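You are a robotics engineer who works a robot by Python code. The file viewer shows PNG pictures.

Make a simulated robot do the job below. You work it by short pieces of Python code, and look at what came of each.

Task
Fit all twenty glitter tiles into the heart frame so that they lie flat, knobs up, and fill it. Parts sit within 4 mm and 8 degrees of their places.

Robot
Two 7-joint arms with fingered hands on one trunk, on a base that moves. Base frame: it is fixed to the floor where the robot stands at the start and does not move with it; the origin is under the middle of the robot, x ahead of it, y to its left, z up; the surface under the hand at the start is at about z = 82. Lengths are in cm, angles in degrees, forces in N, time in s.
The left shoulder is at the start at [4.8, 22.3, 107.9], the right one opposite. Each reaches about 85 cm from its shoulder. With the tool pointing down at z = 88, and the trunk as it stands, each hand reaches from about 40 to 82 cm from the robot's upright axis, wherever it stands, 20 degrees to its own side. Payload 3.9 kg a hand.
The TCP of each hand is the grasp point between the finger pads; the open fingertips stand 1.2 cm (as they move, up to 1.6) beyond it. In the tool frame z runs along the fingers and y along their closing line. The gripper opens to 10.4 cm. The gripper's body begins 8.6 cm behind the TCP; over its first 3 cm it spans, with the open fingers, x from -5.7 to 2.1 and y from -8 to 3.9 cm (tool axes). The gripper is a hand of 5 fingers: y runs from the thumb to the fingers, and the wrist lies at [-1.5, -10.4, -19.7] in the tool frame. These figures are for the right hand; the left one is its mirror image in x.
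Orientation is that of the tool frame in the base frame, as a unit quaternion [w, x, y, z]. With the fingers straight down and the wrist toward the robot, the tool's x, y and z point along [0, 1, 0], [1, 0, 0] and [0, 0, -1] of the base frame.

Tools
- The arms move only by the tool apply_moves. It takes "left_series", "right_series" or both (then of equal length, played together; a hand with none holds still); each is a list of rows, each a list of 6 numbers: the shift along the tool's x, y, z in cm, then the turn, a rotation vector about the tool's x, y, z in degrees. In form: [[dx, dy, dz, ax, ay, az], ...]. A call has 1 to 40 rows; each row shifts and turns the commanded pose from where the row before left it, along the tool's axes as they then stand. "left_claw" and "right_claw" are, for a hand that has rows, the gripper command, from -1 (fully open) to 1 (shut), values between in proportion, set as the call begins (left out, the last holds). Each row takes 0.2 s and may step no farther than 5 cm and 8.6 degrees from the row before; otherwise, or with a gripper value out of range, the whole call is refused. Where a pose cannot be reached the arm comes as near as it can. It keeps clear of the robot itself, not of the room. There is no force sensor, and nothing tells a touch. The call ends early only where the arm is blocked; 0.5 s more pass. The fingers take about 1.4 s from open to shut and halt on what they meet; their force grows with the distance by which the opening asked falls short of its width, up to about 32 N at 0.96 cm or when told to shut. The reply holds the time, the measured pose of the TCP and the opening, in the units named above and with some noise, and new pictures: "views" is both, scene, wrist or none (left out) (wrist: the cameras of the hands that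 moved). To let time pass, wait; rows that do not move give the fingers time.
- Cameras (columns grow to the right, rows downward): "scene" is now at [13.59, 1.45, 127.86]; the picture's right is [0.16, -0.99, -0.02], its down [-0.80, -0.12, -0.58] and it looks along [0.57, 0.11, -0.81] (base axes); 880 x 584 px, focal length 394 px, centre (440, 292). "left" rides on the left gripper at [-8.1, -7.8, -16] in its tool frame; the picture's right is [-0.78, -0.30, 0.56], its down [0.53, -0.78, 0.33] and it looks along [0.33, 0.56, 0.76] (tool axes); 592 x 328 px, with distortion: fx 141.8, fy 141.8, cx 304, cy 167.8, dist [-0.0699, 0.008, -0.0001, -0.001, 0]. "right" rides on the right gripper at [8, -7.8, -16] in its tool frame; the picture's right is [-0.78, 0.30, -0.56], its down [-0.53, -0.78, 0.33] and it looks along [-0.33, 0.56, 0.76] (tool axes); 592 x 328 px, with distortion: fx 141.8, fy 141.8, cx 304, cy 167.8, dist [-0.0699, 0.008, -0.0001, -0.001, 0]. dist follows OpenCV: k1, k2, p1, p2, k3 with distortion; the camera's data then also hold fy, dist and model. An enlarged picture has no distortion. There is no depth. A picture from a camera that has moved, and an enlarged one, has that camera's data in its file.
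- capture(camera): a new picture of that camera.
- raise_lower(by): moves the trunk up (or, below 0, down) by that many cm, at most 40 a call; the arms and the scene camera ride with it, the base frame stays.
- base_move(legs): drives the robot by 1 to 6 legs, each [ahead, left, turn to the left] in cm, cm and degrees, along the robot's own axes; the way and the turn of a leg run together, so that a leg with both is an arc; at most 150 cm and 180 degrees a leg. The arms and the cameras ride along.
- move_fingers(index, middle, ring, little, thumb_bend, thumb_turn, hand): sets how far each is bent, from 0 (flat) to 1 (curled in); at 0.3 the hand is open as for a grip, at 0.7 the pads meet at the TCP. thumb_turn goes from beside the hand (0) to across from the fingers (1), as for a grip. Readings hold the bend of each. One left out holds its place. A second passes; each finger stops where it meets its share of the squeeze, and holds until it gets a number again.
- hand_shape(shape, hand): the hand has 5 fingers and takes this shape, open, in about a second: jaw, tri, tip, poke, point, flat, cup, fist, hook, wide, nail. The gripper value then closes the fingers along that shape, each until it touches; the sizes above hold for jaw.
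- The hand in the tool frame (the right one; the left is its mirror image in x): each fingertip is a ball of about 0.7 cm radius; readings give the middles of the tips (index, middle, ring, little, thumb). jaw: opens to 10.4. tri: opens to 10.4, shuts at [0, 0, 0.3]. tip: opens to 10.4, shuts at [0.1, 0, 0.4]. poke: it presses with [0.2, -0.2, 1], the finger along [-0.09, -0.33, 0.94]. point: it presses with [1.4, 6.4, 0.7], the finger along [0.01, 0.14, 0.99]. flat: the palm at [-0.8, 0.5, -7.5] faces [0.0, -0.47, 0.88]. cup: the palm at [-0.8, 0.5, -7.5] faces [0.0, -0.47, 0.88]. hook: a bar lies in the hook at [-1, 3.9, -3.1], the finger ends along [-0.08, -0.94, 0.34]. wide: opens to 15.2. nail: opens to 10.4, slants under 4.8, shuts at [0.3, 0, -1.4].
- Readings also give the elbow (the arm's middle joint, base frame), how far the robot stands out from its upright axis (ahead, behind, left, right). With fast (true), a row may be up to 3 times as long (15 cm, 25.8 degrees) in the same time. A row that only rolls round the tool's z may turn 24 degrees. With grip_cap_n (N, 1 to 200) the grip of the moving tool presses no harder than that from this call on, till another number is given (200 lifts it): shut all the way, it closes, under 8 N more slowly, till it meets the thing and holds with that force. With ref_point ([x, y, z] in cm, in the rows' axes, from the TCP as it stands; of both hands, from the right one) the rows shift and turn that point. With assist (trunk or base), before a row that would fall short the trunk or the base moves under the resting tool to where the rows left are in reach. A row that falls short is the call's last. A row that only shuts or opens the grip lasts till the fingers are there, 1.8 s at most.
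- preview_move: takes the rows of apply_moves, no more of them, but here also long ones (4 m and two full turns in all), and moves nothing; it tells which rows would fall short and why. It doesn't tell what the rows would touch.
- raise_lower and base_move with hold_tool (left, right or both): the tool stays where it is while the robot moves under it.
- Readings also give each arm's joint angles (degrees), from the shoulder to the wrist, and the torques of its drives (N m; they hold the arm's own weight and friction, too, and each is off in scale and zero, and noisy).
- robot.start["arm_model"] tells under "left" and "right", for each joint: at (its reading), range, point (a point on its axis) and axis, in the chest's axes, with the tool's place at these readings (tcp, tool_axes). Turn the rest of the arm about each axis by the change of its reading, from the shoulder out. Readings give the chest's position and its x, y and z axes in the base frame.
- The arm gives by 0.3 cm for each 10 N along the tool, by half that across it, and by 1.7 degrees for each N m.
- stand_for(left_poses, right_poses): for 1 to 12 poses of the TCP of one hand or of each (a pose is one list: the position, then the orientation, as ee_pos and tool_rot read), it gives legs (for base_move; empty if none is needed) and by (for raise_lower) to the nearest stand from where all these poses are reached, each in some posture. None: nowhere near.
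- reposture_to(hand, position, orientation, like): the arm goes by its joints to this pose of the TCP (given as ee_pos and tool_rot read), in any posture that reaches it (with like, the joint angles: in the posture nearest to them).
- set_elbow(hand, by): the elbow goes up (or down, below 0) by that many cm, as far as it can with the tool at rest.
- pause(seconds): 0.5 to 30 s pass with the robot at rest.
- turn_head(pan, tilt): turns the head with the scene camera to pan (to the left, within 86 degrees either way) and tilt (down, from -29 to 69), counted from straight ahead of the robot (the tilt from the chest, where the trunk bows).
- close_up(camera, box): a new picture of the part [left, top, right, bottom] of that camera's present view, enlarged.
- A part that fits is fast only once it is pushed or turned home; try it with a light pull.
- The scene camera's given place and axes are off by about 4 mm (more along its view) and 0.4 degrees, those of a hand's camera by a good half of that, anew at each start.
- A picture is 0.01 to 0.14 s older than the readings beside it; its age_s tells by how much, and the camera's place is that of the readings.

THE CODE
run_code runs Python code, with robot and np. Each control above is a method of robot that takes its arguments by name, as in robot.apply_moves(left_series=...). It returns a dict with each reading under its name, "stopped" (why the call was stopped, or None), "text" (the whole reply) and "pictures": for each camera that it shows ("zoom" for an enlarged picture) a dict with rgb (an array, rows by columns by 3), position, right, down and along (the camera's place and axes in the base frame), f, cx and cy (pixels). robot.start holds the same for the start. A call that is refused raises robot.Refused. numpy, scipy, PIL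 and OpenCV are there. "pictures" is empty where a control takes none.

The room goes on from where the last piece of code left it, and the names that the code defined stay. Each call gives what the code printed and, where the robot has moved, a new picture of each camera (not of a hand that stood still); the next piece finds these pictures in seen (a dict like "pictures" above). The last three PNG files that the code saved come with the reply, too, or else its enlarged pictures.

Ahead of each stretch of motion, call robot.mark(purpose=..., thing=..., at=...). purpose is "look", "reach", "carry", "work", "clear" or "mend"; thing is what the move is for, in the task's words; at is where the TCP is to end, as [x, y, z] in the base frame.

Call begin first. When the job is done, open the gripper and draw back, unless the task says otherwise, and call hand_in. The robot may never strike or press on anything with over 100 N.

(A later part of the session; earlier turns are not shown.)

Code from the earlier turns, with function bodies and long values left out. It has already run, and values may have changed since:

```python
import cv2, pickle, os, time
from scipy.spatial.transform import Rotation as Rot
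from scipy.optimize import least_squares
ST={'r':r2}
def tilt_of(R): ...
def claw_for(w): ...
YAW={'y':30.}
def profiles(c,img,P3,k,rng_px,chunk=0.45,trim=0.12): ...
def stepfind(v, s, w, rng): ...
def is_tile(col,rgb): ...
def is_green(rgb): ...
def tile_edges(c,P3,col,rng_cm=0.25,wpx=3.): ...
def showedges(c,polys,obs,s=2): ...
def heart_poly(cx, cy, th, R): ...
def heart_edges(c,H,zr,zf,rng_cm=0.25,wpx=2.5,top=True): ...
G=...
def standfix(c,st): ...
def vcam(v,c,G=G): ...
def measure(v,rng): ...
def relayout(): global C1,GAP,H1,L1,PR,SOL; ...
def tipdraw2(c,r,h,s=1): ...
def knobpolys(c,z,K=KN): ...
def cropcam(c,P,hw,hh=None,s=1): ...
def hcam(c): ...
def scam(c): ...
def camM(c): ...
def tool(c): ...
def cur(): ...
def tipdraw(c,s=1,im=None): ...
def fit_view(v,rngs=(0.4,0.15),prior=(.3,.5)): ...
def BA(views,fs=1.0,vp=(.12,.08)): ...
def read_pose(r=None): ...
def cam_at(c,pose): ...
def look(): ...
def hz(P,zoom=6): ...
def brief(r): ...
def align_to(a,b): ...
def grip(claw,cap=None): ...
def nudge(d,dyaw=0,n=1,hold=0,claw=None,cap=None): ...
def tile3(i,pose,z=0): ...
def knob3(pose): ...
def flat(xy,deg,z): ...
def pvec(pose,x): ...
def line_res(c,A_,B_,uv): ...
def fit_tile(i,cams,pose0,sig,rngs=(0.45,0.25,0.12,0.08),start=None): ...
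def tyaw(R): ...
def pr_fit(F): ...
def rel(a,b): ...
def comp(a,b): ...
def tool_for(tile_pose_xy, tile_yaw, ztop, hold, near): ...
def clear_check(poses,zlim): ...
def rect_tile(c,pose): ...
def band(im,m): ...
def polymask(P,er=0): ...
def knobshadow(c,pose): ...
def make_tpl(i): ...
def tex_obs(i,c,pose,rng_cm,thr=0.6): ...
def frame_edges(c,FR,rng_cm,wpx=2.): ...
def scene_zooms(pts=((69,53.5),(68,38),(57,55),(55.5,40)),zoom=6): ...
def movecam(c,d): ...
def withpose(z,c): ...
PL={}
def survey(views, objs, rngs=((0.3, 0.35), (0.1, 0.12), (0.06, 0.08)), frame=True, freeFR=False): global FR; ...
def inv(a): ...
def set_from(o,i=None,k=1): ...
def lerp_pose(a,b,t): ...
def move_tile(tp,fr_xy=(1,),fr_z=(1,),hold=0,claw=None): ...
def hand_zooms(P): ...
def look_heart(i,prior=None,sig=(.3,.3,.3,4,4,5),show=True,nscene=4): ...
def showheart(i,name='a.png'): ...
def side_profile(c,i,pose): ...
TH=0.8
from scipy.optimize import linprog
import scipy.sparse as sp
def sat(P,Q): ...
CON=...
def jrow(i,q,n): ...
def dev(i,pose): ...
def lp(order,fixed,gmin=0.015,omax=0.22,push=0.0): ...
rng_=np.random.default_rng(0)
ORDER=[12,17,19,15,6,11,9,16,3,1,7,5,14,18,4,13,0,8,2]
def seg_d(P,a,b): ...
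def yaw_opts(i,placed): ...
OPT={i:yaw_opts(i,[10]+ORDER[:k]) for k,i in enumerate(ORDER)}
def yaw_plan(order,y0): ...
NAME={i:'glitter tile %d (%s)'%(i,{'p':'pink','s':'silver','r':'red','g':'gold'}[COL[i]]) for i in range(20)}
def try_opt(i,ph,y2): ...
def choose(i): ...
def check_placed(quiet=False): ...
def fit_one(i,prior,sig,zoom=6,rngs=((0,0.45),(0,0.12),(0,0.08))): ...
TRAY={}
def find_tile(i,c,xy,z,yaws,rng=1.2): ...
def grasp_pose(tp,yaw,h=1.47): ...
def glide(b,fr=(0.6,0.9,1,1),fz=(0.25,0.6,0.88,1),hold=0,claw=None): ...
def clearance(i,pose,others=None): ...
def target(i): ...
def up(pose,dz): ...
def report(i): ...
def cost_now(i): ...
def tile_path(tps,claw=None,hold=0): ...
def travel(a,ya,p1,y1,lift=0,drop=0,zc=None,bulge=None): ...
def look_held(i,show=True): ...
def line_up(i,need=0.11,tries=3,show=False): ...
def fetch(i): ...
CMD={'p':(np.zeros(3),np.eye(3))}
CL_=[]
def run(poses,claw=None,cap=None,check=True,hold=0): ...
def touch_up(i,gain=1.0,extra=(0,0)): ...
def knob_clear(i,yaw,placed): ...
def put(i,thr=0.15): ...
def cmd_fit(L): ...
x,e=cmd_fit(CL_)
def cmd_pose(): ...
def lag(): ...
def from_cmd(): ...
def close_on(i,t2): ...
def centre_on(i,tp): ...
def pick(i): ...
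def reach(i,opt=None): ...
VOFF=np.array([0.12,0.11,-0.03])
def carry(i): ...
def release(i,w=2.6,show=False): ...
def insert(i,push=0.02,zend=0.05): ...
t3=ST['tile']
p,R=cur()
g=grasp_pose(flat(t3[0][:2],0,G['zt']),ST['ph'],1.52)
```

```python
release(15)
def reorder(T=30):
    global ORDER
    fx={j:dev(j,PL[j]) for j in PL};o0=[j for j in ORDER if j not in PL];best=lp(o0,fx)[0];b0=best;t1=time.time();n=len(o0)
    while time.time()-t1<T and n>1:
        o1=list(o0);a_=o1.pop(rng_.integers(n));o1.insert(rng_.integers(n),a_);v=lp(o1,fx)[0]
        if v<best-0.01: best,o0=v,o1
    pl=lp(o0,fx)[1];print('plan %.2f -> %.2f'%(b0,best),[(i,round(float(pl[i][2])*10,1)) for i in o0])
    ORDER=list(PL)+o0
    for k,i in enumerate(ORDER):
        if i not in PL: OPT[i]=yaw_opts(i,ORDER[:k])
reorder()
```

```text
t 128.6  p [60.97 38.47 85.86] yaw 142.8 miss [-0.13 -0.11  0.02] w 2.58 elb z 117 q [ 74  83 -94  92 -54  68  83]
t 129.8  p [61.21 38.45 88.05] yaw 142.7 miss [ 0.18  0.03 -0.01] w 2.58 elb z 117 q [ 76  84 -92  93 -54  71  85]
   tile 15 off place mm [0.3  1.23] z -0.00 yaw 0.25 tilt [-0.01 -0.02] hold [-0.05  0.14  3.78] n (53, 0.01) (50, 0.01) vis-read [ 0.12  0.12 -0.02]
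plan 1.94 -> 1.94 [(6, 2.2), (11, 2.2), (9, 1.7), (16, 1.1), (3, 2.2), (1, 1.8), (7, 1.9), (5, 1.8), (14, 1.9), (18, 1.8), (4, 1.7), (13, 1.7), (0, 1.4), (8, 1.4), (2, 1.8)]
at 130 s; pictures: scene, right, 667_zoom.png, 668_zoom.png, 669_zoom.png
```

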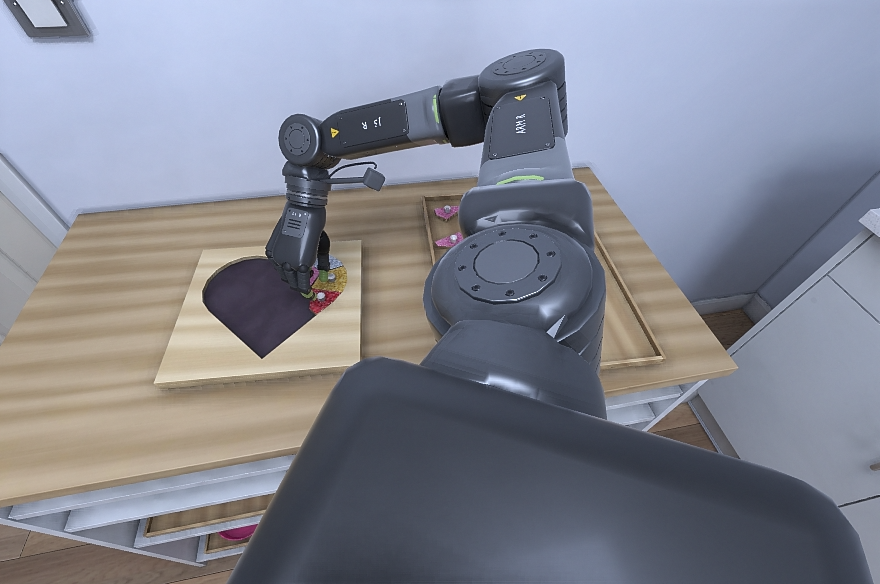

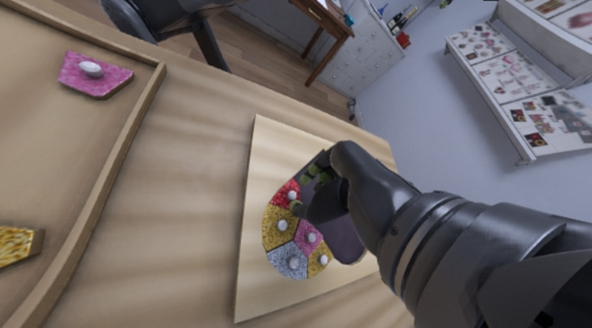

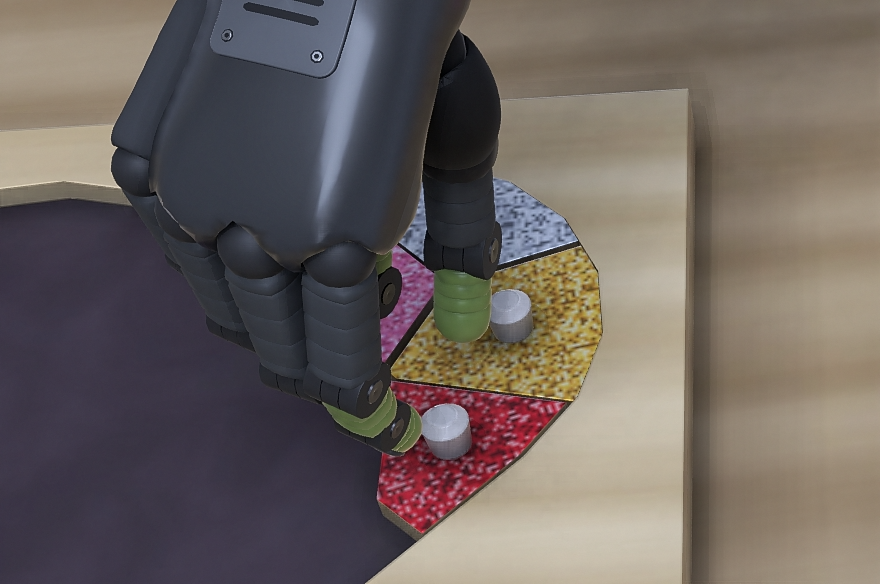

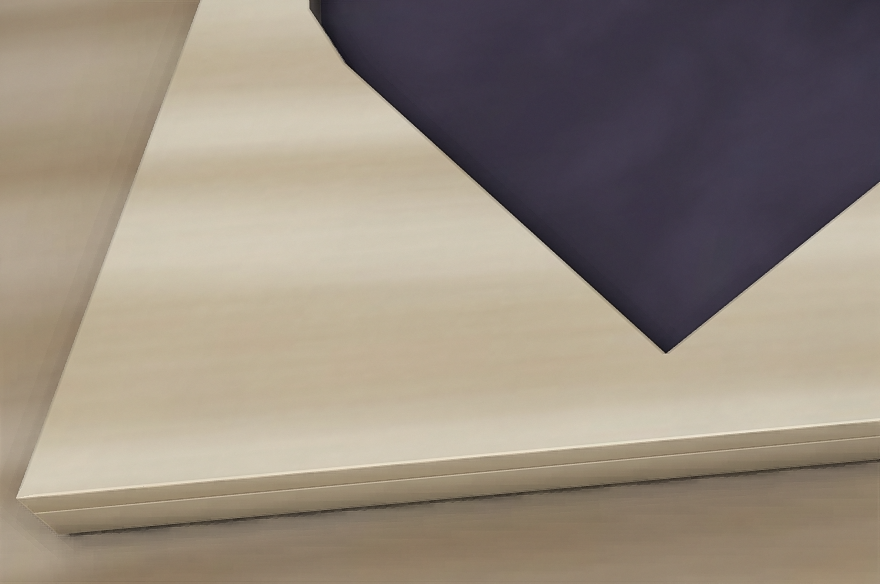

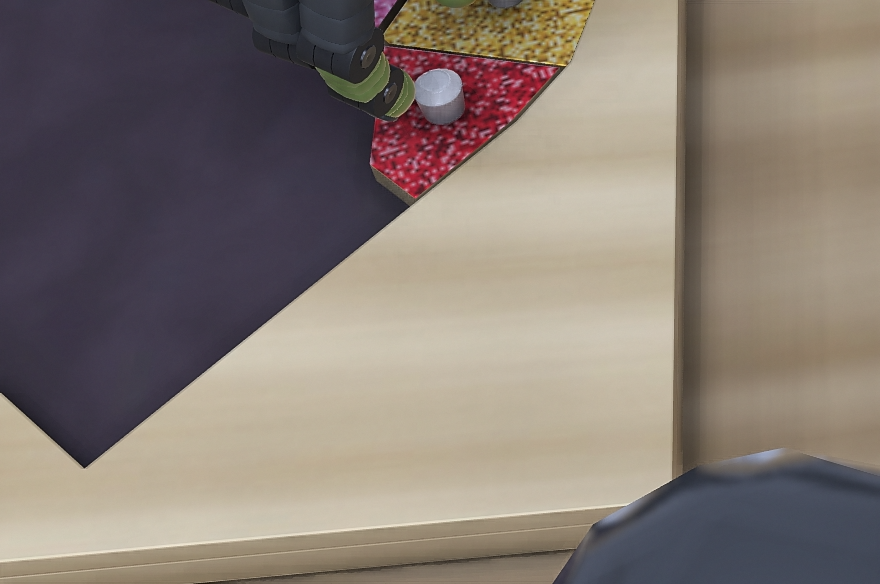

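```python
JR=[(jrow(i,q,nn),None if j<0 else -jrow(j,q,nn)) for i,j,q,nn,g in CON]
def lp(order,fixed,gmin=0.012,omax=0.25,mv=0.6):
    n=len(order);ix={i:k for k,i in enumerate(order)};NVv=11
    fl=list(fixed);fo={j:n*NVv+n+6*k for k,j in enumerate(fl)};N=n*NVv+n+6*len(fl)+1;sl=N-1
    rows=[];cols=[];vals=[];b=[];nr=0
    def add(cs,vs,rhs):
        nonlocal nr;rows.extend([nr]*len(cs));cols.extend(cs);vals.extend(vs);b.append(rhs);nr+=1
    for (i,j,q,nn,g),rr_ in zip(CON,JR):
        cs=[];vs=[];c2=[];v2=[];g0=g
        for t,r_ in zip((i,j),rr_):
            if t<0: continue
            if t in ix: cs+=range(ix[t]*NVv,ix[t]*NVv+3);vs+=list(r_)
            else: g0+=r_@fixed[t];c2+=range(fo[t],fo[t]+3);v2+=list(r_)
        lim=gmin if j>=0 else gmin/3
        add(cs+c2+[sl],[-v for v in vs+v2]+[-1],g0-(lim if cs else min(lim,g0)))
        if not cs: continue
        t,sg=(i,1) if ix.get(i,-1)>ix.get(j,-1) else (j,-1)
        add(cs+[ix[t]*NVv+3,ix[t]*NVv+4,n*NVv+ix[t]],[-v for v in vs]+[-sg*nn[0],-sg*nn[1],1],g0)
    cost=np.zeros(N);bd=[];cost[sl]=200
    for k in range(n):
        o_=k*NVv
        for c0,l0,s0 in ((0.05,1.0,-14),(0.10,0.42,-7.5),(0.15,0.15,-3),(0.2,0.04,-1)): add([n*NVv+k,o_+5],[s0,-1],s0*c0-l0)
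        for m in range(5):
            for sg in (1,-1): add([o_+m,o_+6+m],[sg,-1],0)
        cost[o_+5]=1;cost[o_+6:o_+11]=[.1,.1,.02,.1,.1]
        bd+=[(-.17,.17)]*2+[(-2,2)]+[(-omax,omax)]*2+[(0,None)]*6
    bd+=[(None,None)]*n
    for j in fl:
        for m in range(3):
            for sg in (1,-1): add([fo[j]+m,fo[j]+3+m],[sg,-1],0)
        cost[fo[j]+3:fo[j]+6]=np.array([1,1,.08])*mv
        bd+=[(min(0,-.2-fixed[j][m]),max(0,.2-fixed[j][m])) for m in (0,1)]+[(None,None)]+[(0,None)]*3
    bd+=[(0,None)]
    r=linprog(cost,A_ub=sp.csr_matrix((vals,(rows,cols)),shape=(nr,N)),b_ub=b,bounds=bd,method='highs')
    X=r.x[:n*NVv].reshape(n,NVv)
    return r.fun,{i:(X[k,:3],X[k,3:5],r.x[n*NVv+k]) for k,i in enumerate(order)},{j:r.x[fo[j]:fo[j]+3] for j in fl}
cands_=[[6,11,9,16,3,1,7,5,14,18,4,13,0,8,2],[16,6,9,11,3,1,7,5,14,18,4,13,0,8,2],[16,6,11,9,3,0,1,7,5,2,8,4,14,18,13],[14,18,4,8,0,11,16,6,9,3,5,13,2,7,1]]
outs=[]
for c_ in cands_:
    ORDER=list(PL)+c_;reorder(20);outs.append(list(ORDER))
```

```text
plan 1.68 -> 1.65 [(16, 1.8), (6, 1.9), (11, 2.4), (9, 1.3), (3, 2.4), (1, 1.8), (7, 2.4), (5, 1.8), (14, 2.1), (18, 2.0), (4, 1.8), (13, 1.6), (0, 1.8), (8, 1.3), (2, 1.8)]
plan 1.69 -> 1.60 [(16, 2.0), (6, 1.8), (9, 1.7), (11, 1.7), (3, 2.4), (1, 1.9), (7, 2.3), (5, 1.8), (14, 2.1), (18, 2.0), (4, 1.8), (0, 1.8), (2, 2.2), (8, 1.6), (13, 1.3)]
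plan 1.76 -> 1.59 [(16, 1.9), (6, 2.0), (11, 2.4), (9, 1.3), (3, 2.4), (0, 1.8), (1, 2.0), (7, 2.4), (5, 1.8), (2, 2.1), (8, 1.8), (14, 1.9), (18, 2.0), (4, 1.7), (13, 1.4)]
plan 2.03 -> 1.65 [(5, 1.9), (7, 1.9), (14, 1.8), (18, 2.3), (4, 1.8), (8, 2.1), (0, 2.3), (16, 1.8), (6, 1.9), (11, 1.8), (3, 2.4), (9, 1.3), (1, 1.8), (2, 1.8), (13, 1.3)]
at 130 s; pictures: none, as the robot has not moved
```

```python
ORDER=outs[1]
for k,i in enumerate(ORDER):
    if i not in PL: OPT[i]=yaw_opts(i,ORDER[:k])
def line_up(i,need=0.10,tries=4,show=False):
    t=ST['tg'];need=min(need,t['c']-0.04)
    for k in range(tries+1):
        c=min(clearance(i,ST['tile']).values());low=tile3(i,ST['tile'],-TH)[:,2].min()-G['zr']
        if c>=need and np.abs(tilt_of(ST['tile'][1])).max()<2 and low>0.02 and (low<0.35 or c>0.14): return True
        if k==tries: return False
        z0=ST['tile'][0][2]-G['zr'];z1=TH+(0.25 if k==0 else 0.18);p,R=t['ins']
        d=p[:2]-ST['tile'][0][:2];d=d+0.4*lag()[:2] if k==0 else 0.7*d
        aim=(np.r_[ST['tile'][0][:2]+d,p[2]],R)
        tile_path([up(aim,max(z1,0.6*z0+0.4*z1)),up(aim,z1)] if z0-z1>0.15 else [up(aim,z1)])
        look_held(i,show=show);report(i)
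def insert(i,push=0.02,zend=0.03):
    t=ST['tg'];q=t['q'];n=np.linalg.norm(q);fin=(t['fin'][0]-np.r_[q/n*push if n>0.06 else [0,0],0],t['fin'][1])
    ins=(t['ins'][0]+np.r_[0.4*(ST['tile'][0]-t['ins'][0])[:2],0],t['ins'][1])
    z0=ST['tile'][0][2]-G['zr'];tps=[]
    if z0>TH+0.25: tps.append(up(ins,TH+0.5*(z0-TH)+0.05))
    tps+=[up(ins,0.7),up(ins,0.35),up(lerp_pose(ins,fin,0.6),0.17),up(fin,0.09),up(fin,zend)]
    tile_path(tps);look_held(i);report(i);return cost_now(i)
def touch_up(i,gain=0.8,extra=(0,0)):
    t=ST['tg'];d=dev(i,t['fin'])-dev(i,ST['tile']);p,R=ST['tile']
    tp=flat(p[:2]+gain*d[:2]+extra,tyaw(R)+gain*d[2],G['zr']+0.02)
    tile_path([lerp_pose(ST['tile'],tp,0.6),tp]);look_held(i);report(i);return cost_now(i)
def put(i,thr=0.2):
    if not line_up(i): showheart(i);raise RuntimeError('not lined up')
    loss=insert(i)
    p,R=ST['tile']
    if p[2]-G['zr']>0.25 or np.abs(tilt_of(R)).max()>3: raise RuntimeError('not down')
    if loss>thr or p[2]-G['zr']>0.1: loss=touch_up(i)
    return loss
fetch(16);put(16)
```

```text
tile 16 pick/place yaw, margin, knob clearance [110.   -18.84  28.79   2.  ]
t 133.2  p [43.55 16.82 86.5 ] yaw 109.7 miss [ 0.09  0.08 -0.03] w 2.58 elb z 127 q [  69  137 -115  127  -50   46   76]
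   in tray: off [-0.36 -0.3   0.93] mm, yaw -0.1 (64, 0.02)
   placed (mm,mm,deg): {10: (0.9, 0.0, -0.1), 12: (-0.6, -0.2, -0.1), 17: (0.3, 1.0, 0.1), 19: (1.7, 0.7, -0.2), 15: (0.3, 1.2, 0.3)}
t 134.3  p [43.51 16.67 84.91] yaw 110.3 miss [-0.03 -0.09  0.02] w 2.58 elb z 126 q [  70  135 -118  125  -51   44   74]
   knob in the open pinch [0.16 0.05 1.56] (54, 0.02)
t 135.9  p [43.49 16.66 84.92] yaw 110.28 tilt [-0.54 -0.21] w 0.99 elb [ 32.  -5. 126.] q [  70  135 -118  125  -51   44   74]
   tips [0.11, 1.1, 0.31] [0.03, -1.41, 0.29]
   held [ 0.16 -0.01  1.53] turned 1.5 tilt [ 0.24 -2.24] (49, 0.02)
   target mm/deg [-0.56 -0.27 -0.  ] entry offset [0.  2.6] clearance 2.0 plan 1.61 least later 1.3
t 141.9  p [70.35 45.94 86.9 ] yaw -20.2 miss [ 0.03  0.03 -0.16] w 0.97 elb z 129 q [-57 135  18 103  67 -60 134]
   tile 16 off place mm [-0.59  3.05] z 1.26 yaw -2.60 tilt [-1.93  1.68] hold [0.17 0.06 1.48] n (43, 0.02) (50, 0.02) vis-read [0.02 0.16 0.09]
   clearance mm {-1: 1.9, 17: 2.1, 19: 2.7} bottom 0.37
t 143.5  p [70.42 45.51 85.82] yaw -17.7 miss [-0.01 -0.19  0.06] w 0.97 elb z 129 q [-57 133  17 103  64 -56 132]
   tile 17 moved [ 0.02 -0.1   0.37]
   tile 19 moved [-0.03 -0.06  0.18]
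   tile 16 off place mm [ 0.72 -0.7 ] z 0.11 yaw 1.14 tilt [-0.81 -1.37] hold [0.2  0.06 1.48] n (45, 0.02) (49, 0.02) vis-read [0.12 0.15 0.01]
   clearance mm {-1: -0.3, 17: 0.1, 19: 0.3} bottom -0.78
   from target mm/deg [ 1.28 -0.43  1.14] plan loss 0.10 least later 1.3
t 144.4  p [70.36 45.48 85.68] yaw -18.5 miss [-0.09 -0.25 -0.07] w 0.97 elb z 129 q [-58 134  18 101  67 -57 131]
   tile 17 moved [-0.01 -0.06 -0.14]
   tile 19 moved [-0.01 -0.06  0.03]
   tile 16 off place mm [-0.15 -1.06] z -0.01 yaw 0.04 tilt [ 0.04 -0.05] hold [0.19 0.08 1.47] n (46, 0.02) (50, 0.01) vis-read [0.1  0.19 0.04]
   clearance mm {-1: -0.2, 17: 0.7, 19: 0.1} bottom -0.81
   from target mm/deg [ 0.41 -0.79  0.04] plan loss -0.13 least later 1.3
at 144 s; pictures: scene, right, a.png
```

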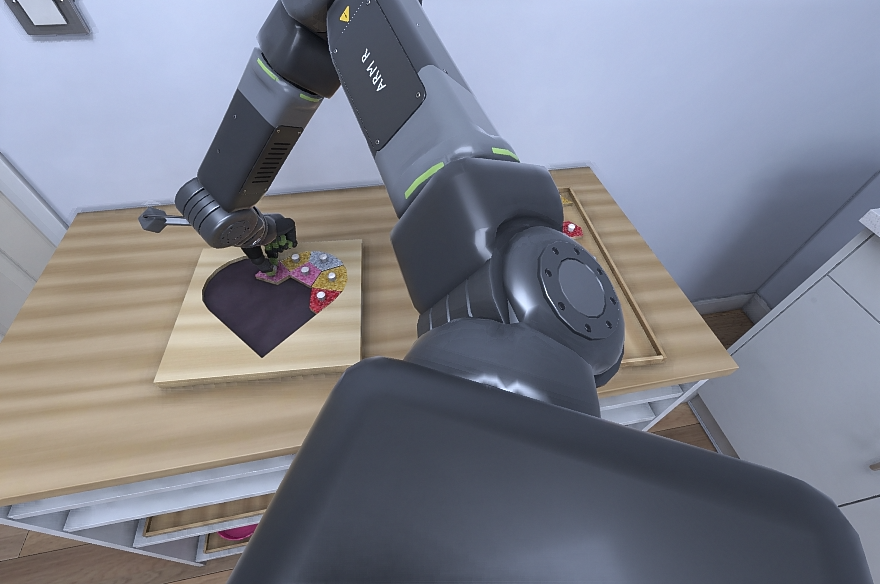

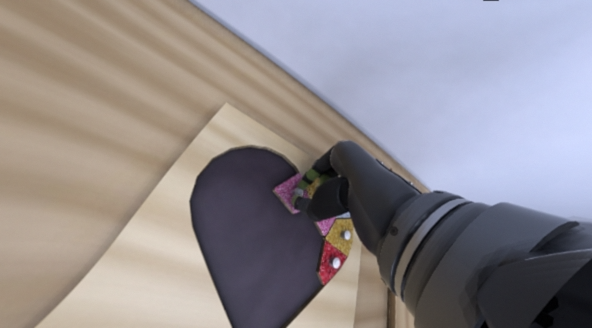

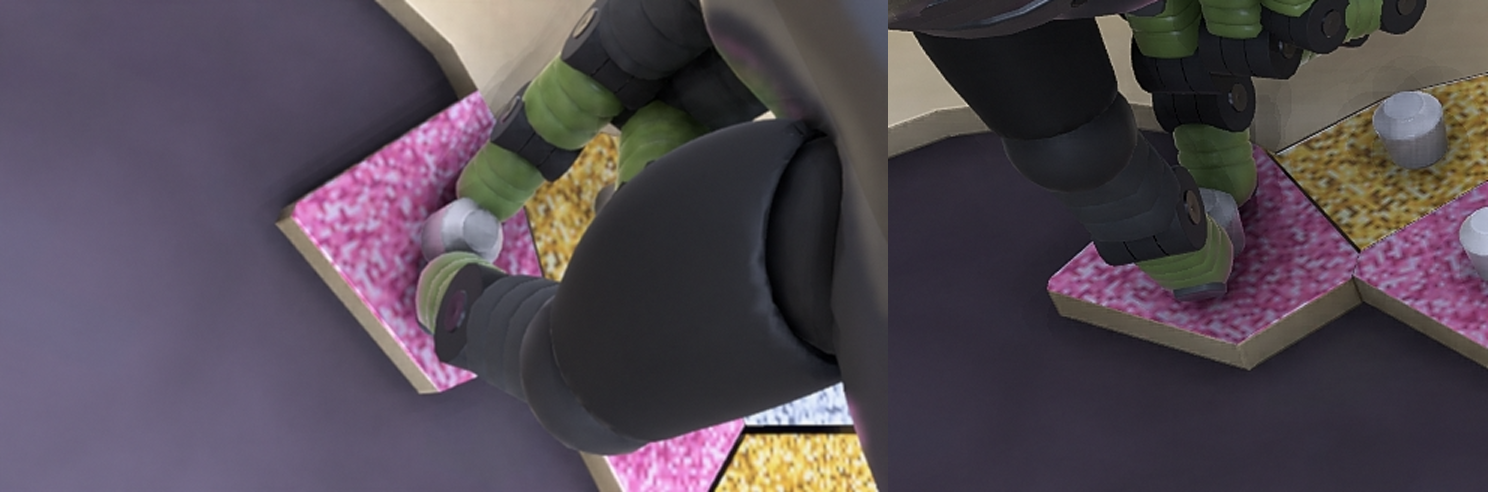

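```python
release(16);fetch(6);put(6)
```

```text
t 146.4  p [70.32 45.63 85.9 ] yaw -18.3 miss [-0.14 -0.04  0.07] w 2.83 elb z 129 q [-58 134  18 101  67 -57 130]
t 147.7  p [70.39 45.52 88.1 ] yaw -18.5 miss [-0.   -0.09  0.  ] w 2.78 elb z 130 q [-54 133  17 103  69 -59 128]
   tile 19 moved [-0.02 -0.04  0.1 ]
   tile 16 off place mm [-0.44 -1.38] z -0.01 yaw 0.44 tilt [ 0.03 -0.05] hold [0.14 0.17 3.87] n (68, 0.02) (71, 0.02) vis-read [0.08 0.18 0.01]
  no [-105.  110.] 9|right hand would fall short: row 26, 27, 28 (row 26: joint 1 at its end (1 is at the shoulder); short by 0.9 cm and 0.0 degrees; another posture of th
tile 6 pick/place yaw, margin, knob clearance [-115.     99.52   41.86    2.  ]
t 152.3  p [65.39 -5.39 86.5 ] yaw -115.0 miss [ 0.22 -0.02 -0.03] w 2.78 elb z 130 q [  4 114 -72  85 105 -59 142]
   in tray: off [-1.06 -1.14  0.16] mm, yaw -0.1 (55, 0.02)
   placed (mm,mm,deg): {10: (0.9, 0.0, -0.1), 12: (-0.6, -0.2, -0.0), 17: (0.4, -0.6, 0.4), 19: (1.2, -0.8, 0.0), 15: (0.3, 1.2, 0.3), 16: (-0.4, -1.4, 0.4)}
t 153.5  p [64.85 -5.6  84.8 ] yaw -115.4 miss [-0.35 -0.15 -0.02] w 2.78 elb z 129 q [  4 112 -73  85 104 -57 144]
   knob in the open pinch [-0.03 -0.13  1.4 ] (48, 0.02)
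t 154.8  p [64.85 -5.6  84.8 ] yaw -115.41 tilt [ 0.22 -0.05] w 1.22 elb [ 50.   7. 129.] q [  4 112 -73  85 104 -57 144]
   tips [0.03, 0.99, 0.37] [-0.03, -1.33, 0.24]
   held [-0.07 -0.08  1.35] turned 0.9 tilt [ 0.97 -0.45] (36, 0.05)
   target mm/deg [-0.  -0.5 -0. ] entry offset [-1.53  2.1 ] clearance 1.5 plan 1.34 least later 1.3
t 162.5  p [73.91 49.19 86.85] yaw 98.0 miss [ 0.24  0.16 -0.02] w 1.03 elb z 125 q [-63 128  14  70   7  40  83]
   tile 6 off place mm [1.02 2.72] z 1.25 yaw -0.78 tilt [-2.48  0.26] hold [-0.12 -0.06  1.37] n (28, 0.02) (42, 0.02) vis-read [0.09 0.04 0.02]
   clearance mm {-1: -1.9} bottom 0.31
t 163.4  p [73.74 48.92 86.9 ] yaw 98.7 miss [-0.15 -0.25  0.23] w 1.03 elb z 125 q [-65 128  15  67   8  44  83]
   tile 6 off place mm [-1.44  1.4 ] z 1.21 yaw -0.06 tilt [0.16 0.09] hold [-0.11 -0.07  1.36] n (27, 0.03) (41, 0.04) vis-read [ 0.08  0.18 -0.08]
   clearance mm {-1: 1.4, 16: 1.9} bottom 0.40
t 164.7  p [73.76 48.78 85.57] yaw 98.7 miss [-0.21 -0.11 -0.07] w 1.03 elb z 124 q [-66 129  13  66  11  44  80]
   tile 6 off place mm [-1.69 -0.29] z -0.00 yaw -0.12 tilt [ 0.03 -0.  ] hold [-0.12 -0.06  1.37] n (28, 0.02) (42, 0.02) vis-read [0.03 0.14 0.05]
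   clearance mm {-1: 0.4, 16: 0.6} bottom -0.80
   from target mm/deg [-1.69  0.21 -0.12] plan loss 0.08 least later 1.3
at 165 s; pictures: scene, right, a.png
```

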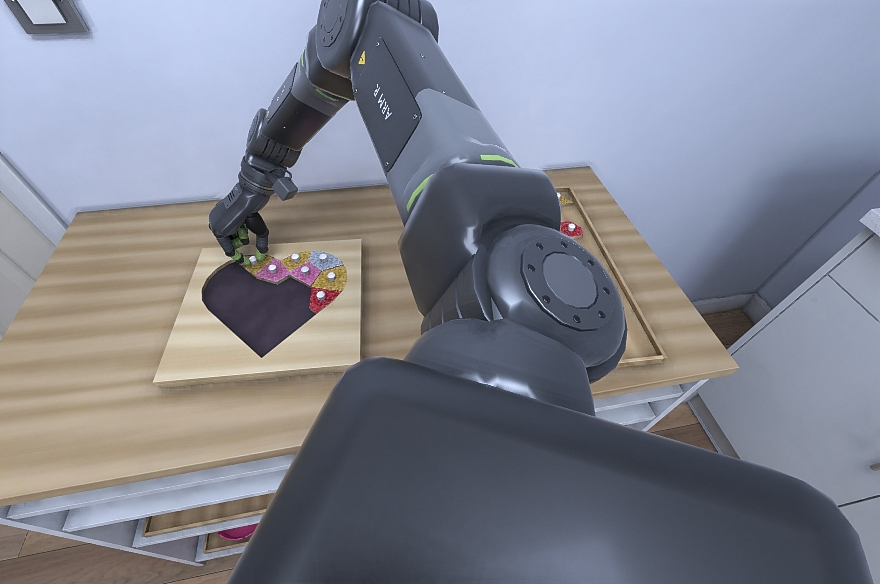

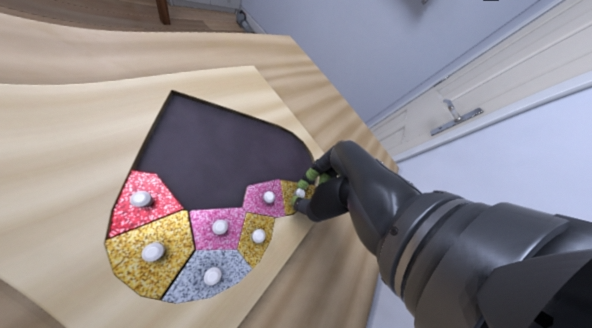

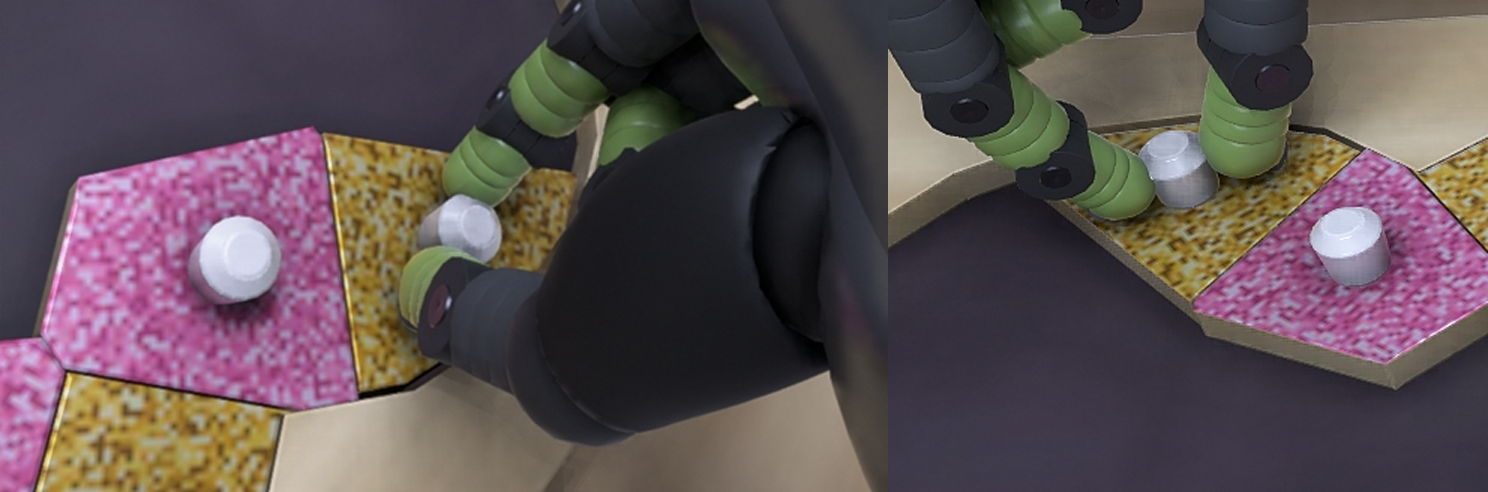

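```python
release(6,show=True)
for o_ in yaw_opts(9,list(PL))[:60:5]: print(np.round(o_,1),try_opt(9,o_[1],o_[2]))
```

```text
t 166.5  p [73.69 48.79 85.6 ] yaw 98.7 miss [-0.1  -0.13 -0.22] w 2.76 elb z 124 q [-66 129  13  66  11  44  80]
t 168.0  p [73.73 48.68 87.97] yaw 98.8 miss [ 0.03 -0.05  0.17] w 2.63 elb z 126 q [-62 129  11  68  10  45  82]
   tile 6 off place mm [-1.4  -0.77] z -0.01 yaw -0.19 tilt [ 0.02 -0.05] hold [-0.15  0.02  3.69] n (63, 0.01) (55, 0.01) vis-read [ 0.17  0.1  -0.04]
[166.1 150.   20.3  25.8   2. ] (True, '8|every row is in reach')
[216.5 125.   -4.7  14.1   1.7] (True, '8|every row is in reach')
[302.8  85.  -44.7  16.5   0.2] (True, '8|every row is in reach')
[369.4  55.  -74.7  19.5  -0.1] (True, '8|every row is in reach')
[403.6 -90.  140.3  13.    0.2] (False, '15|right hand would fall short: row 31, 32, 33, 34, 35 (row 31: joint 1 at its end (1 is at the shoulder); short by 1.4 cm and 6.0 degrees; another postu')
[ 448.4 -120.   110.3   37.3   -0.3] (False, '16|right hand would fall short: row 34, 35, 36 (row 34: joint 1 at its end (1 is at the shoulder); short by 1.0 cm and 0.0 degrees; another posture of th')
at 168 s; pictures: scene, right, a.png
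```

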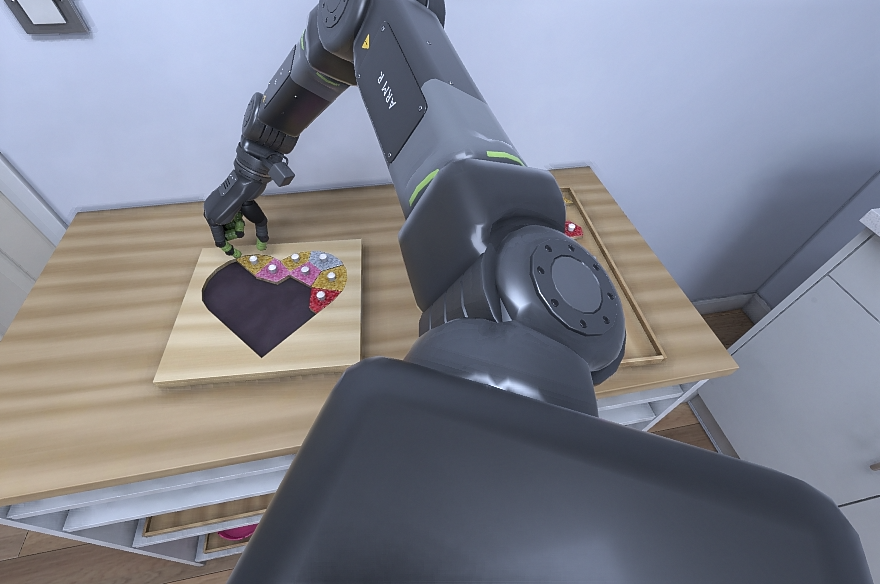

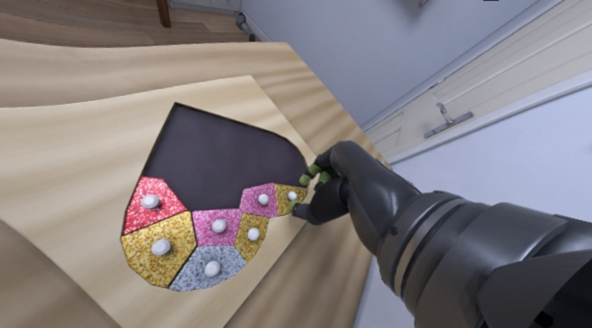

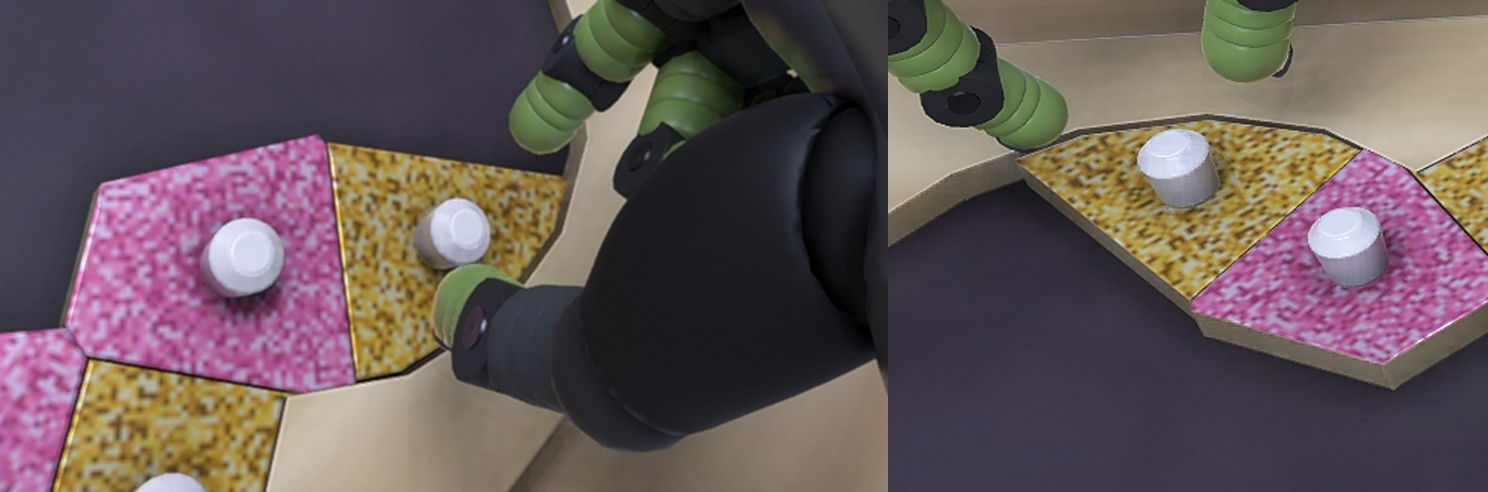

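```python
fetch(9);put(9)
```

```text
tile 9 pick/place yaw, margin, knob clearance [150.    20.32  25.76   2.  ]
t 172.1  p [58.48  4.73 86.69] yaw 150.0 miss [-0.08  0.04  0.16] w 2.63 elb z 130 q [  2 114 -77  80 -12  72   9]
   in tray: off [-0.68  0.02  0.3 ] mm, yaw 0.1 (81, 0.02)
   placed (mm,mm,deg): {10: (1.0, -0.0, -0.1), 12: (-0.6, -0.2, -0.0), 17: (0.4, -0.7, 0.4), 19: (1.2, -0.8, 0.0), 15: (0.4, 1.2, 0.3), 16: (-0.3, -1.4, 0.4), 6: (-1.4, -0.8, -0.2)}
t 173.4  p [58.47  4.64 84.92] yaw 150.0 miss [-0.01 -0.11 -0.05] w 2.63 elb z 128 q [  1 111 -76  79 -13  71   9]
   knob in the open pinch [0.02 0.08 1.53] (46, 0.03)
t 175.0  p [58.51  4.65 84.9 ] yaw 150.00 tilt [-0.14 -0.21] w 0.87 elb [ 50.   6. 128.] q [  1 111 -76  79 -13  71   9]
   tips [0.19, 1.06, 0.31] [0.06, -1.2, 0.31]
   held [0.1  0.07 1.46] turned 3.3 tilt [-0.69  0.6 ] (61, 0.03)
   target mm/deg [-0.04 -1.48 -0.  ] entry offset [-1.53  2.1 ] clearance 1.4 plan 1.27 least later 1.3
t 181.0  p [72.06 52.04 87.  ] yaw 17.1 miss [-0.14 -0.04  0.01] w 0.79 elb z 129 q [-57 134  17  98  53 -38 110]
   tile 9 off place mm [-2.94 -0.27] z 1.33 yaw -2.60 tilt [0.85 0.44] hold [0.06 0.04 1.44] n (68, 0.02) (61, 0.02) vis-read [0.14 0.1  0.03]
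   clearance mm {-1: 2.8, 16: 2.0, 6: 1.0} bottom 0.48
t 181.6  p [72.18 52.19 86.8 ] yaw 19.6 miss [-0.09 -0.01  0.06] w 0.79 elb z 128 q [-58 133  18  99  49 -37 110]
   tile 9 off place mm [-2.46  0.85] z 1.03 yaw -0.09 tilt [-0.19  0.04] hold [0.04 0.06 1.48] n (68, 0.02) (63, 0.03) vis-read [ 0.02  0.06 -0.04]
   clearance mm {-1: 2.0, 16: 2.2, 6: 2.9} bottom 0.22
t 182.7  p [72.56 51.97 85.57] yaw 19.4 miss [ 0.1  -0.03 -0.19] w 0.75 elb z 128 q [-60 133  18  98  48 -37 111]
   tile 6 moved [ 0.05 -0.09 -0.17]
   tile 9 off place mm [ 1.08 -1.53] z -0.00 yaw -0.00 tilt [ 0.12 -0.3 ] hold [0.06 0.03 1.46] n (70, 0.03) (66, 0.03) vis-read [0.04 0.03 0.13]
   clearance mm {-1: -0.3, 16: 1.2, 6: -0.0} bottom -0.82
   from target mm/deg [ 1.12 -0.05 -0.  ] plan loss -0.03 least later 1.4
at 183 s; pictures: scene, right, a.png
```

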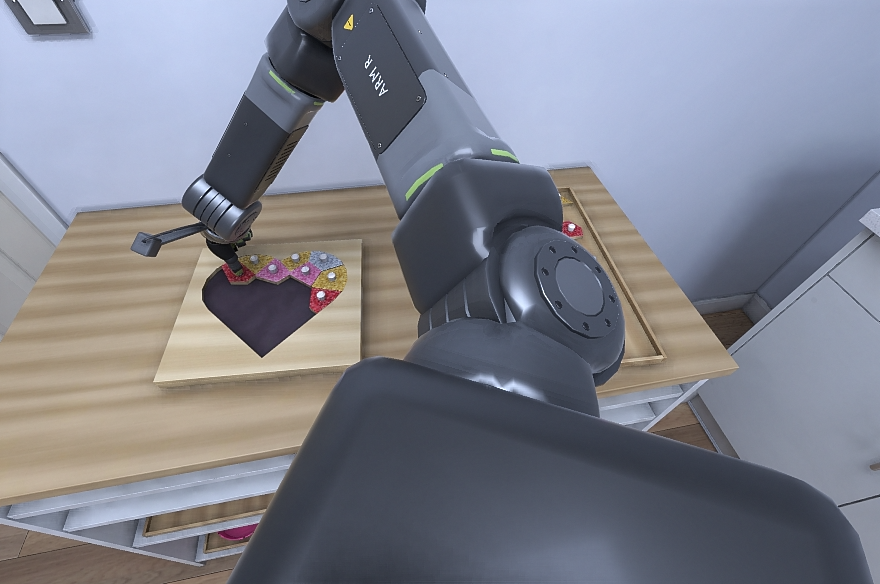

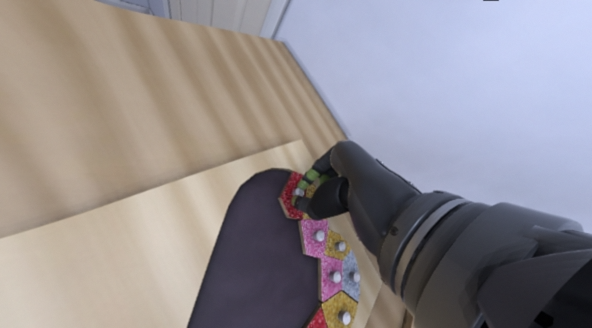

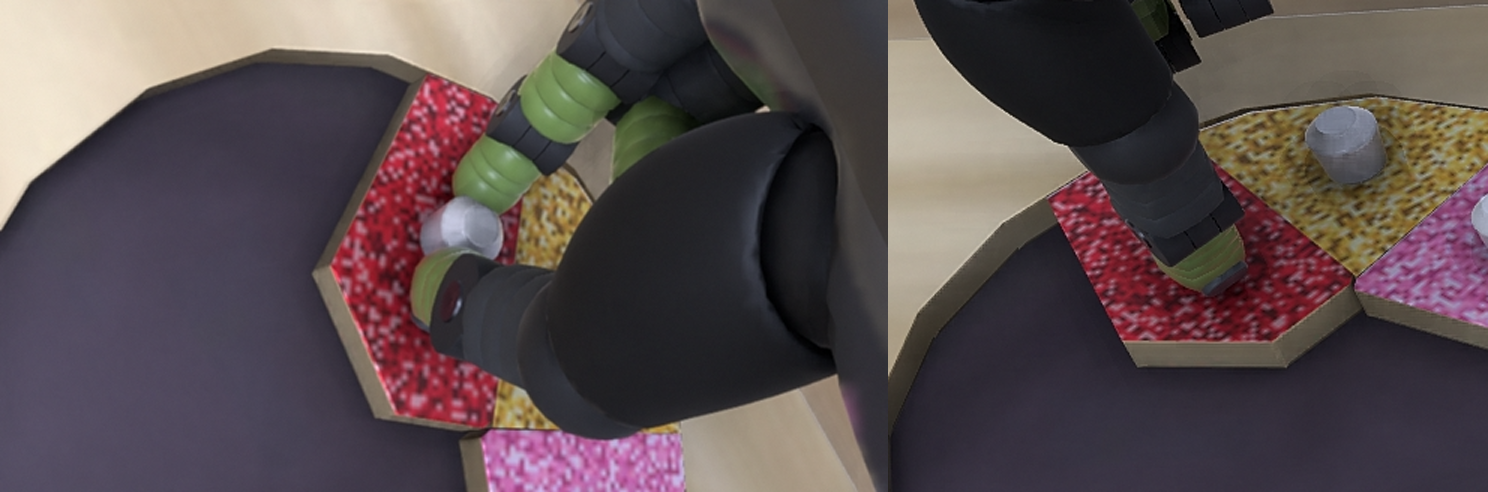

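```python
def carry(i):
    t=target(i);ins=t['ins']
    tp,ty=tool_for(ins[0][:2],tyaw(ins[1])+1.9,G['zr']+TH+0.42,ST['hold'],ST['y2'])
    robot.mark(purpose='carry',thing=NAME[i],at=[*map(float,SOL[i][1]),float(G['zr']+1.45)])
    run(travel(cmd_pose(),YAW['y'],tp-VOFF,ty));YAW['y']=ty
    look_held(i,show=False);return report(i)
release(9);fetch(11);put(11)
```

```text
t 185.0  p [72.42 52.07 85.84] yaw 19.5 miss [-0.18  0.07  0.01] w 2.37 elb z 128 q [-59 133  18  98  48 -37 111]
t 186.3  p [72.57 52.   88.29] yaw 19.5 miss [ 0.12 -0.08  0.25] w 2.37 elb z 130 q [-55 134  16  99  52 -36 108]
   tile 9 off place mm [ 1.04 -1.76] z -0.00 yaw -0.17 tilt [ 0.03 -0.04] hold [-0.03 -0.13  3.85] n (74, 0.01) (85, 0.01) vis-read [ 0.11  0.1  -0.19]
tile 11 pick/place yaw, margin, knob clearance [ -5.   -16.62  32.8    1.67]
t 192.2  p [ 54.63 -11.5   86.38] yaw -5.2 miss [-0.17  0.01 -0.15] w 2.37 elb z 99 q [-49  13  93 100  64 -72 -18]
   in tray: off [-0.56 -0.18 -0.36] mm, yaw -0.0 (49, 0.02)
   tile 10 moved [ 0.02 -0.    0.01]
   placed (mm,mm,deg): {10: (1.0, -0.0, -0.1), 12: (-0.5, -0.2, -0.0), 17: (0.5, -0.6, 0.4), 19: (1.2, -0.8, 0.0), 15: (0.4, 1.2, 0.3), 16: (-0.4, -1.4, 0.4), 6: (-0.8, -1.8, -0.5), 9: (1.1, -1.8, -0.2)}
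t 193.3  p [ 54.9  -11.54  84.78] yaw -4.9 miss [0.31 0.02 0.1 ] w 2.37 elb z 98 q [-47  13  92  98  63 -70 -20]
   knob in the open pinch [ 0.09 -0.12  1.51] (39, 0.03)
t 194.5  p [ 54.88 -11.54  84.74] yaw -4.94 tilt [ 0.24 -0.09] w 0.78 elb [18.  2. 98.] q [-47  13  92  98  63 -70 -20]
   tips [0.0, 1.0, 0.36] [-0.01, -1.31, 0.3]
   held [ 0.03 -0.04  1.45] turned 4.1 tilt [0.5 0.1] (36, 0.03)
   target mm/deg [ 0.54 -0.   -0.  ] entry offset [-0.88 -1.21] clearance 1.6 plan 1.12 least later 1.4
t 200.4  p [70.89 55.6  87.16] yaw -19.0 miss [ 0.02 -0.12  0.21] w 0.63 elb z 94 q [  37   21  -12   87  -11 -106   66]
   tile 11 off place mm [ 0.25 -0.77] z 1.34 yaw -1.49 tilt [ 0.58 -0.12] hold [0.14 0.   1.5 ] n (8, 0.03) (36, 0.03) vis-read [ 0.09  0.18 -0.08]
   clearance mm {-1: 0.3, 9: 1.5} bottom 0.50
t 201.3  p [70.8  55.66 86.66] yaw -17.4 miss [-0.11 -0.04 -0.13] w 0.71 elb z 94 q [  36   22  -12   88  -11 -106   66]
   tile 11 off place mm [-1.22 -1.13] z 1.09 yaw 4.74 tilt [-1.65  0.87] hold [ 0.06 -0.03  1.47] n (8, 0.06) (38, 0.04) vis-read [0.08 0.15 0.15]
   clearance mm {-1: -0.1, 9: 1.1} bottom 0.16
t 202.0  p [70.89 55.59 86.55] yaw -22.2 miss [-0.09 -0.19 -0.15] w 0.76 elb z 95 q [  37   20  -10   85  -11 -107   68]
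   tile 11 off place mm [ 0.03 -0.76] z 0.87 yaw -1.86 tilt [ 0.24 -0.72] hold [ 0.12 -0.01  1.48] n (8, 0.03) (37, 0.03) vis-read [0.1  0.18 0.04]
   clearance mm {-1: -0.0, 9: 1.3} bottom 0.04
t 202.7  p [70.97 55.72 86.64] yaw -20.1 miss [ 0.01 -0.04 -0.06] w 0.76 elb z 94 q [  37   21  -11   86  -11 -107   67]
   tile 11 off place mm [ 0.65 -0.68] z 1.02 yaw 0.15 tilt [-0.13  0.21] hold [ 0.12 -0.01  1.47] n (8, 0.04) (37, 0.03) vis-read [0.08 0.08 0.1 ]
   clearance mm {-1: 0.4, 9: 2.1} bottom 0.20
t 203.3  p [70.84 55.57 86.77] yaw -20.1 miss [-0.14 -0.19  0.07] w 0.76 elb z 95 q [  37   21  -11   86  -11 -107   67]
   tile 11 off place mm [-0.02 -1.67] z 1.05 yaw 0.18 tilt [-0.21  0.22] hold [ 0.12 -0.01  1.48] n (8, 0.05) (37, 0.03) vis-read [0.14 0.13 0.01]
   clearance mm {-1: 1.5, 9: 1.4} bottom 0.23
t 204.5  p [70.88 55.7  85.74] yaw -20.8 miss [-0.17 -0.18 -0.01] w 0.76 elb z 94 q [  36   20  -11   85  -11 -105   68]
   tile 11 off place mm [0.4  0.33] z 0.01 yaw -0.23 tilt [-0.27 -0.03] hold [ 0.11 -0.01  1.46] n (8, 0.03) (37, 0.04) vis-read [ 0.15  0.19 -0.02]
   clearance mm {-1: -0.1, 9: 3.1} bottom -0.81
   from target mm/deg [-0.14  0.33 -0.23] plan loss -0.00 least later 1.3
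at 205 s; pictures: scene, right, a.png
```

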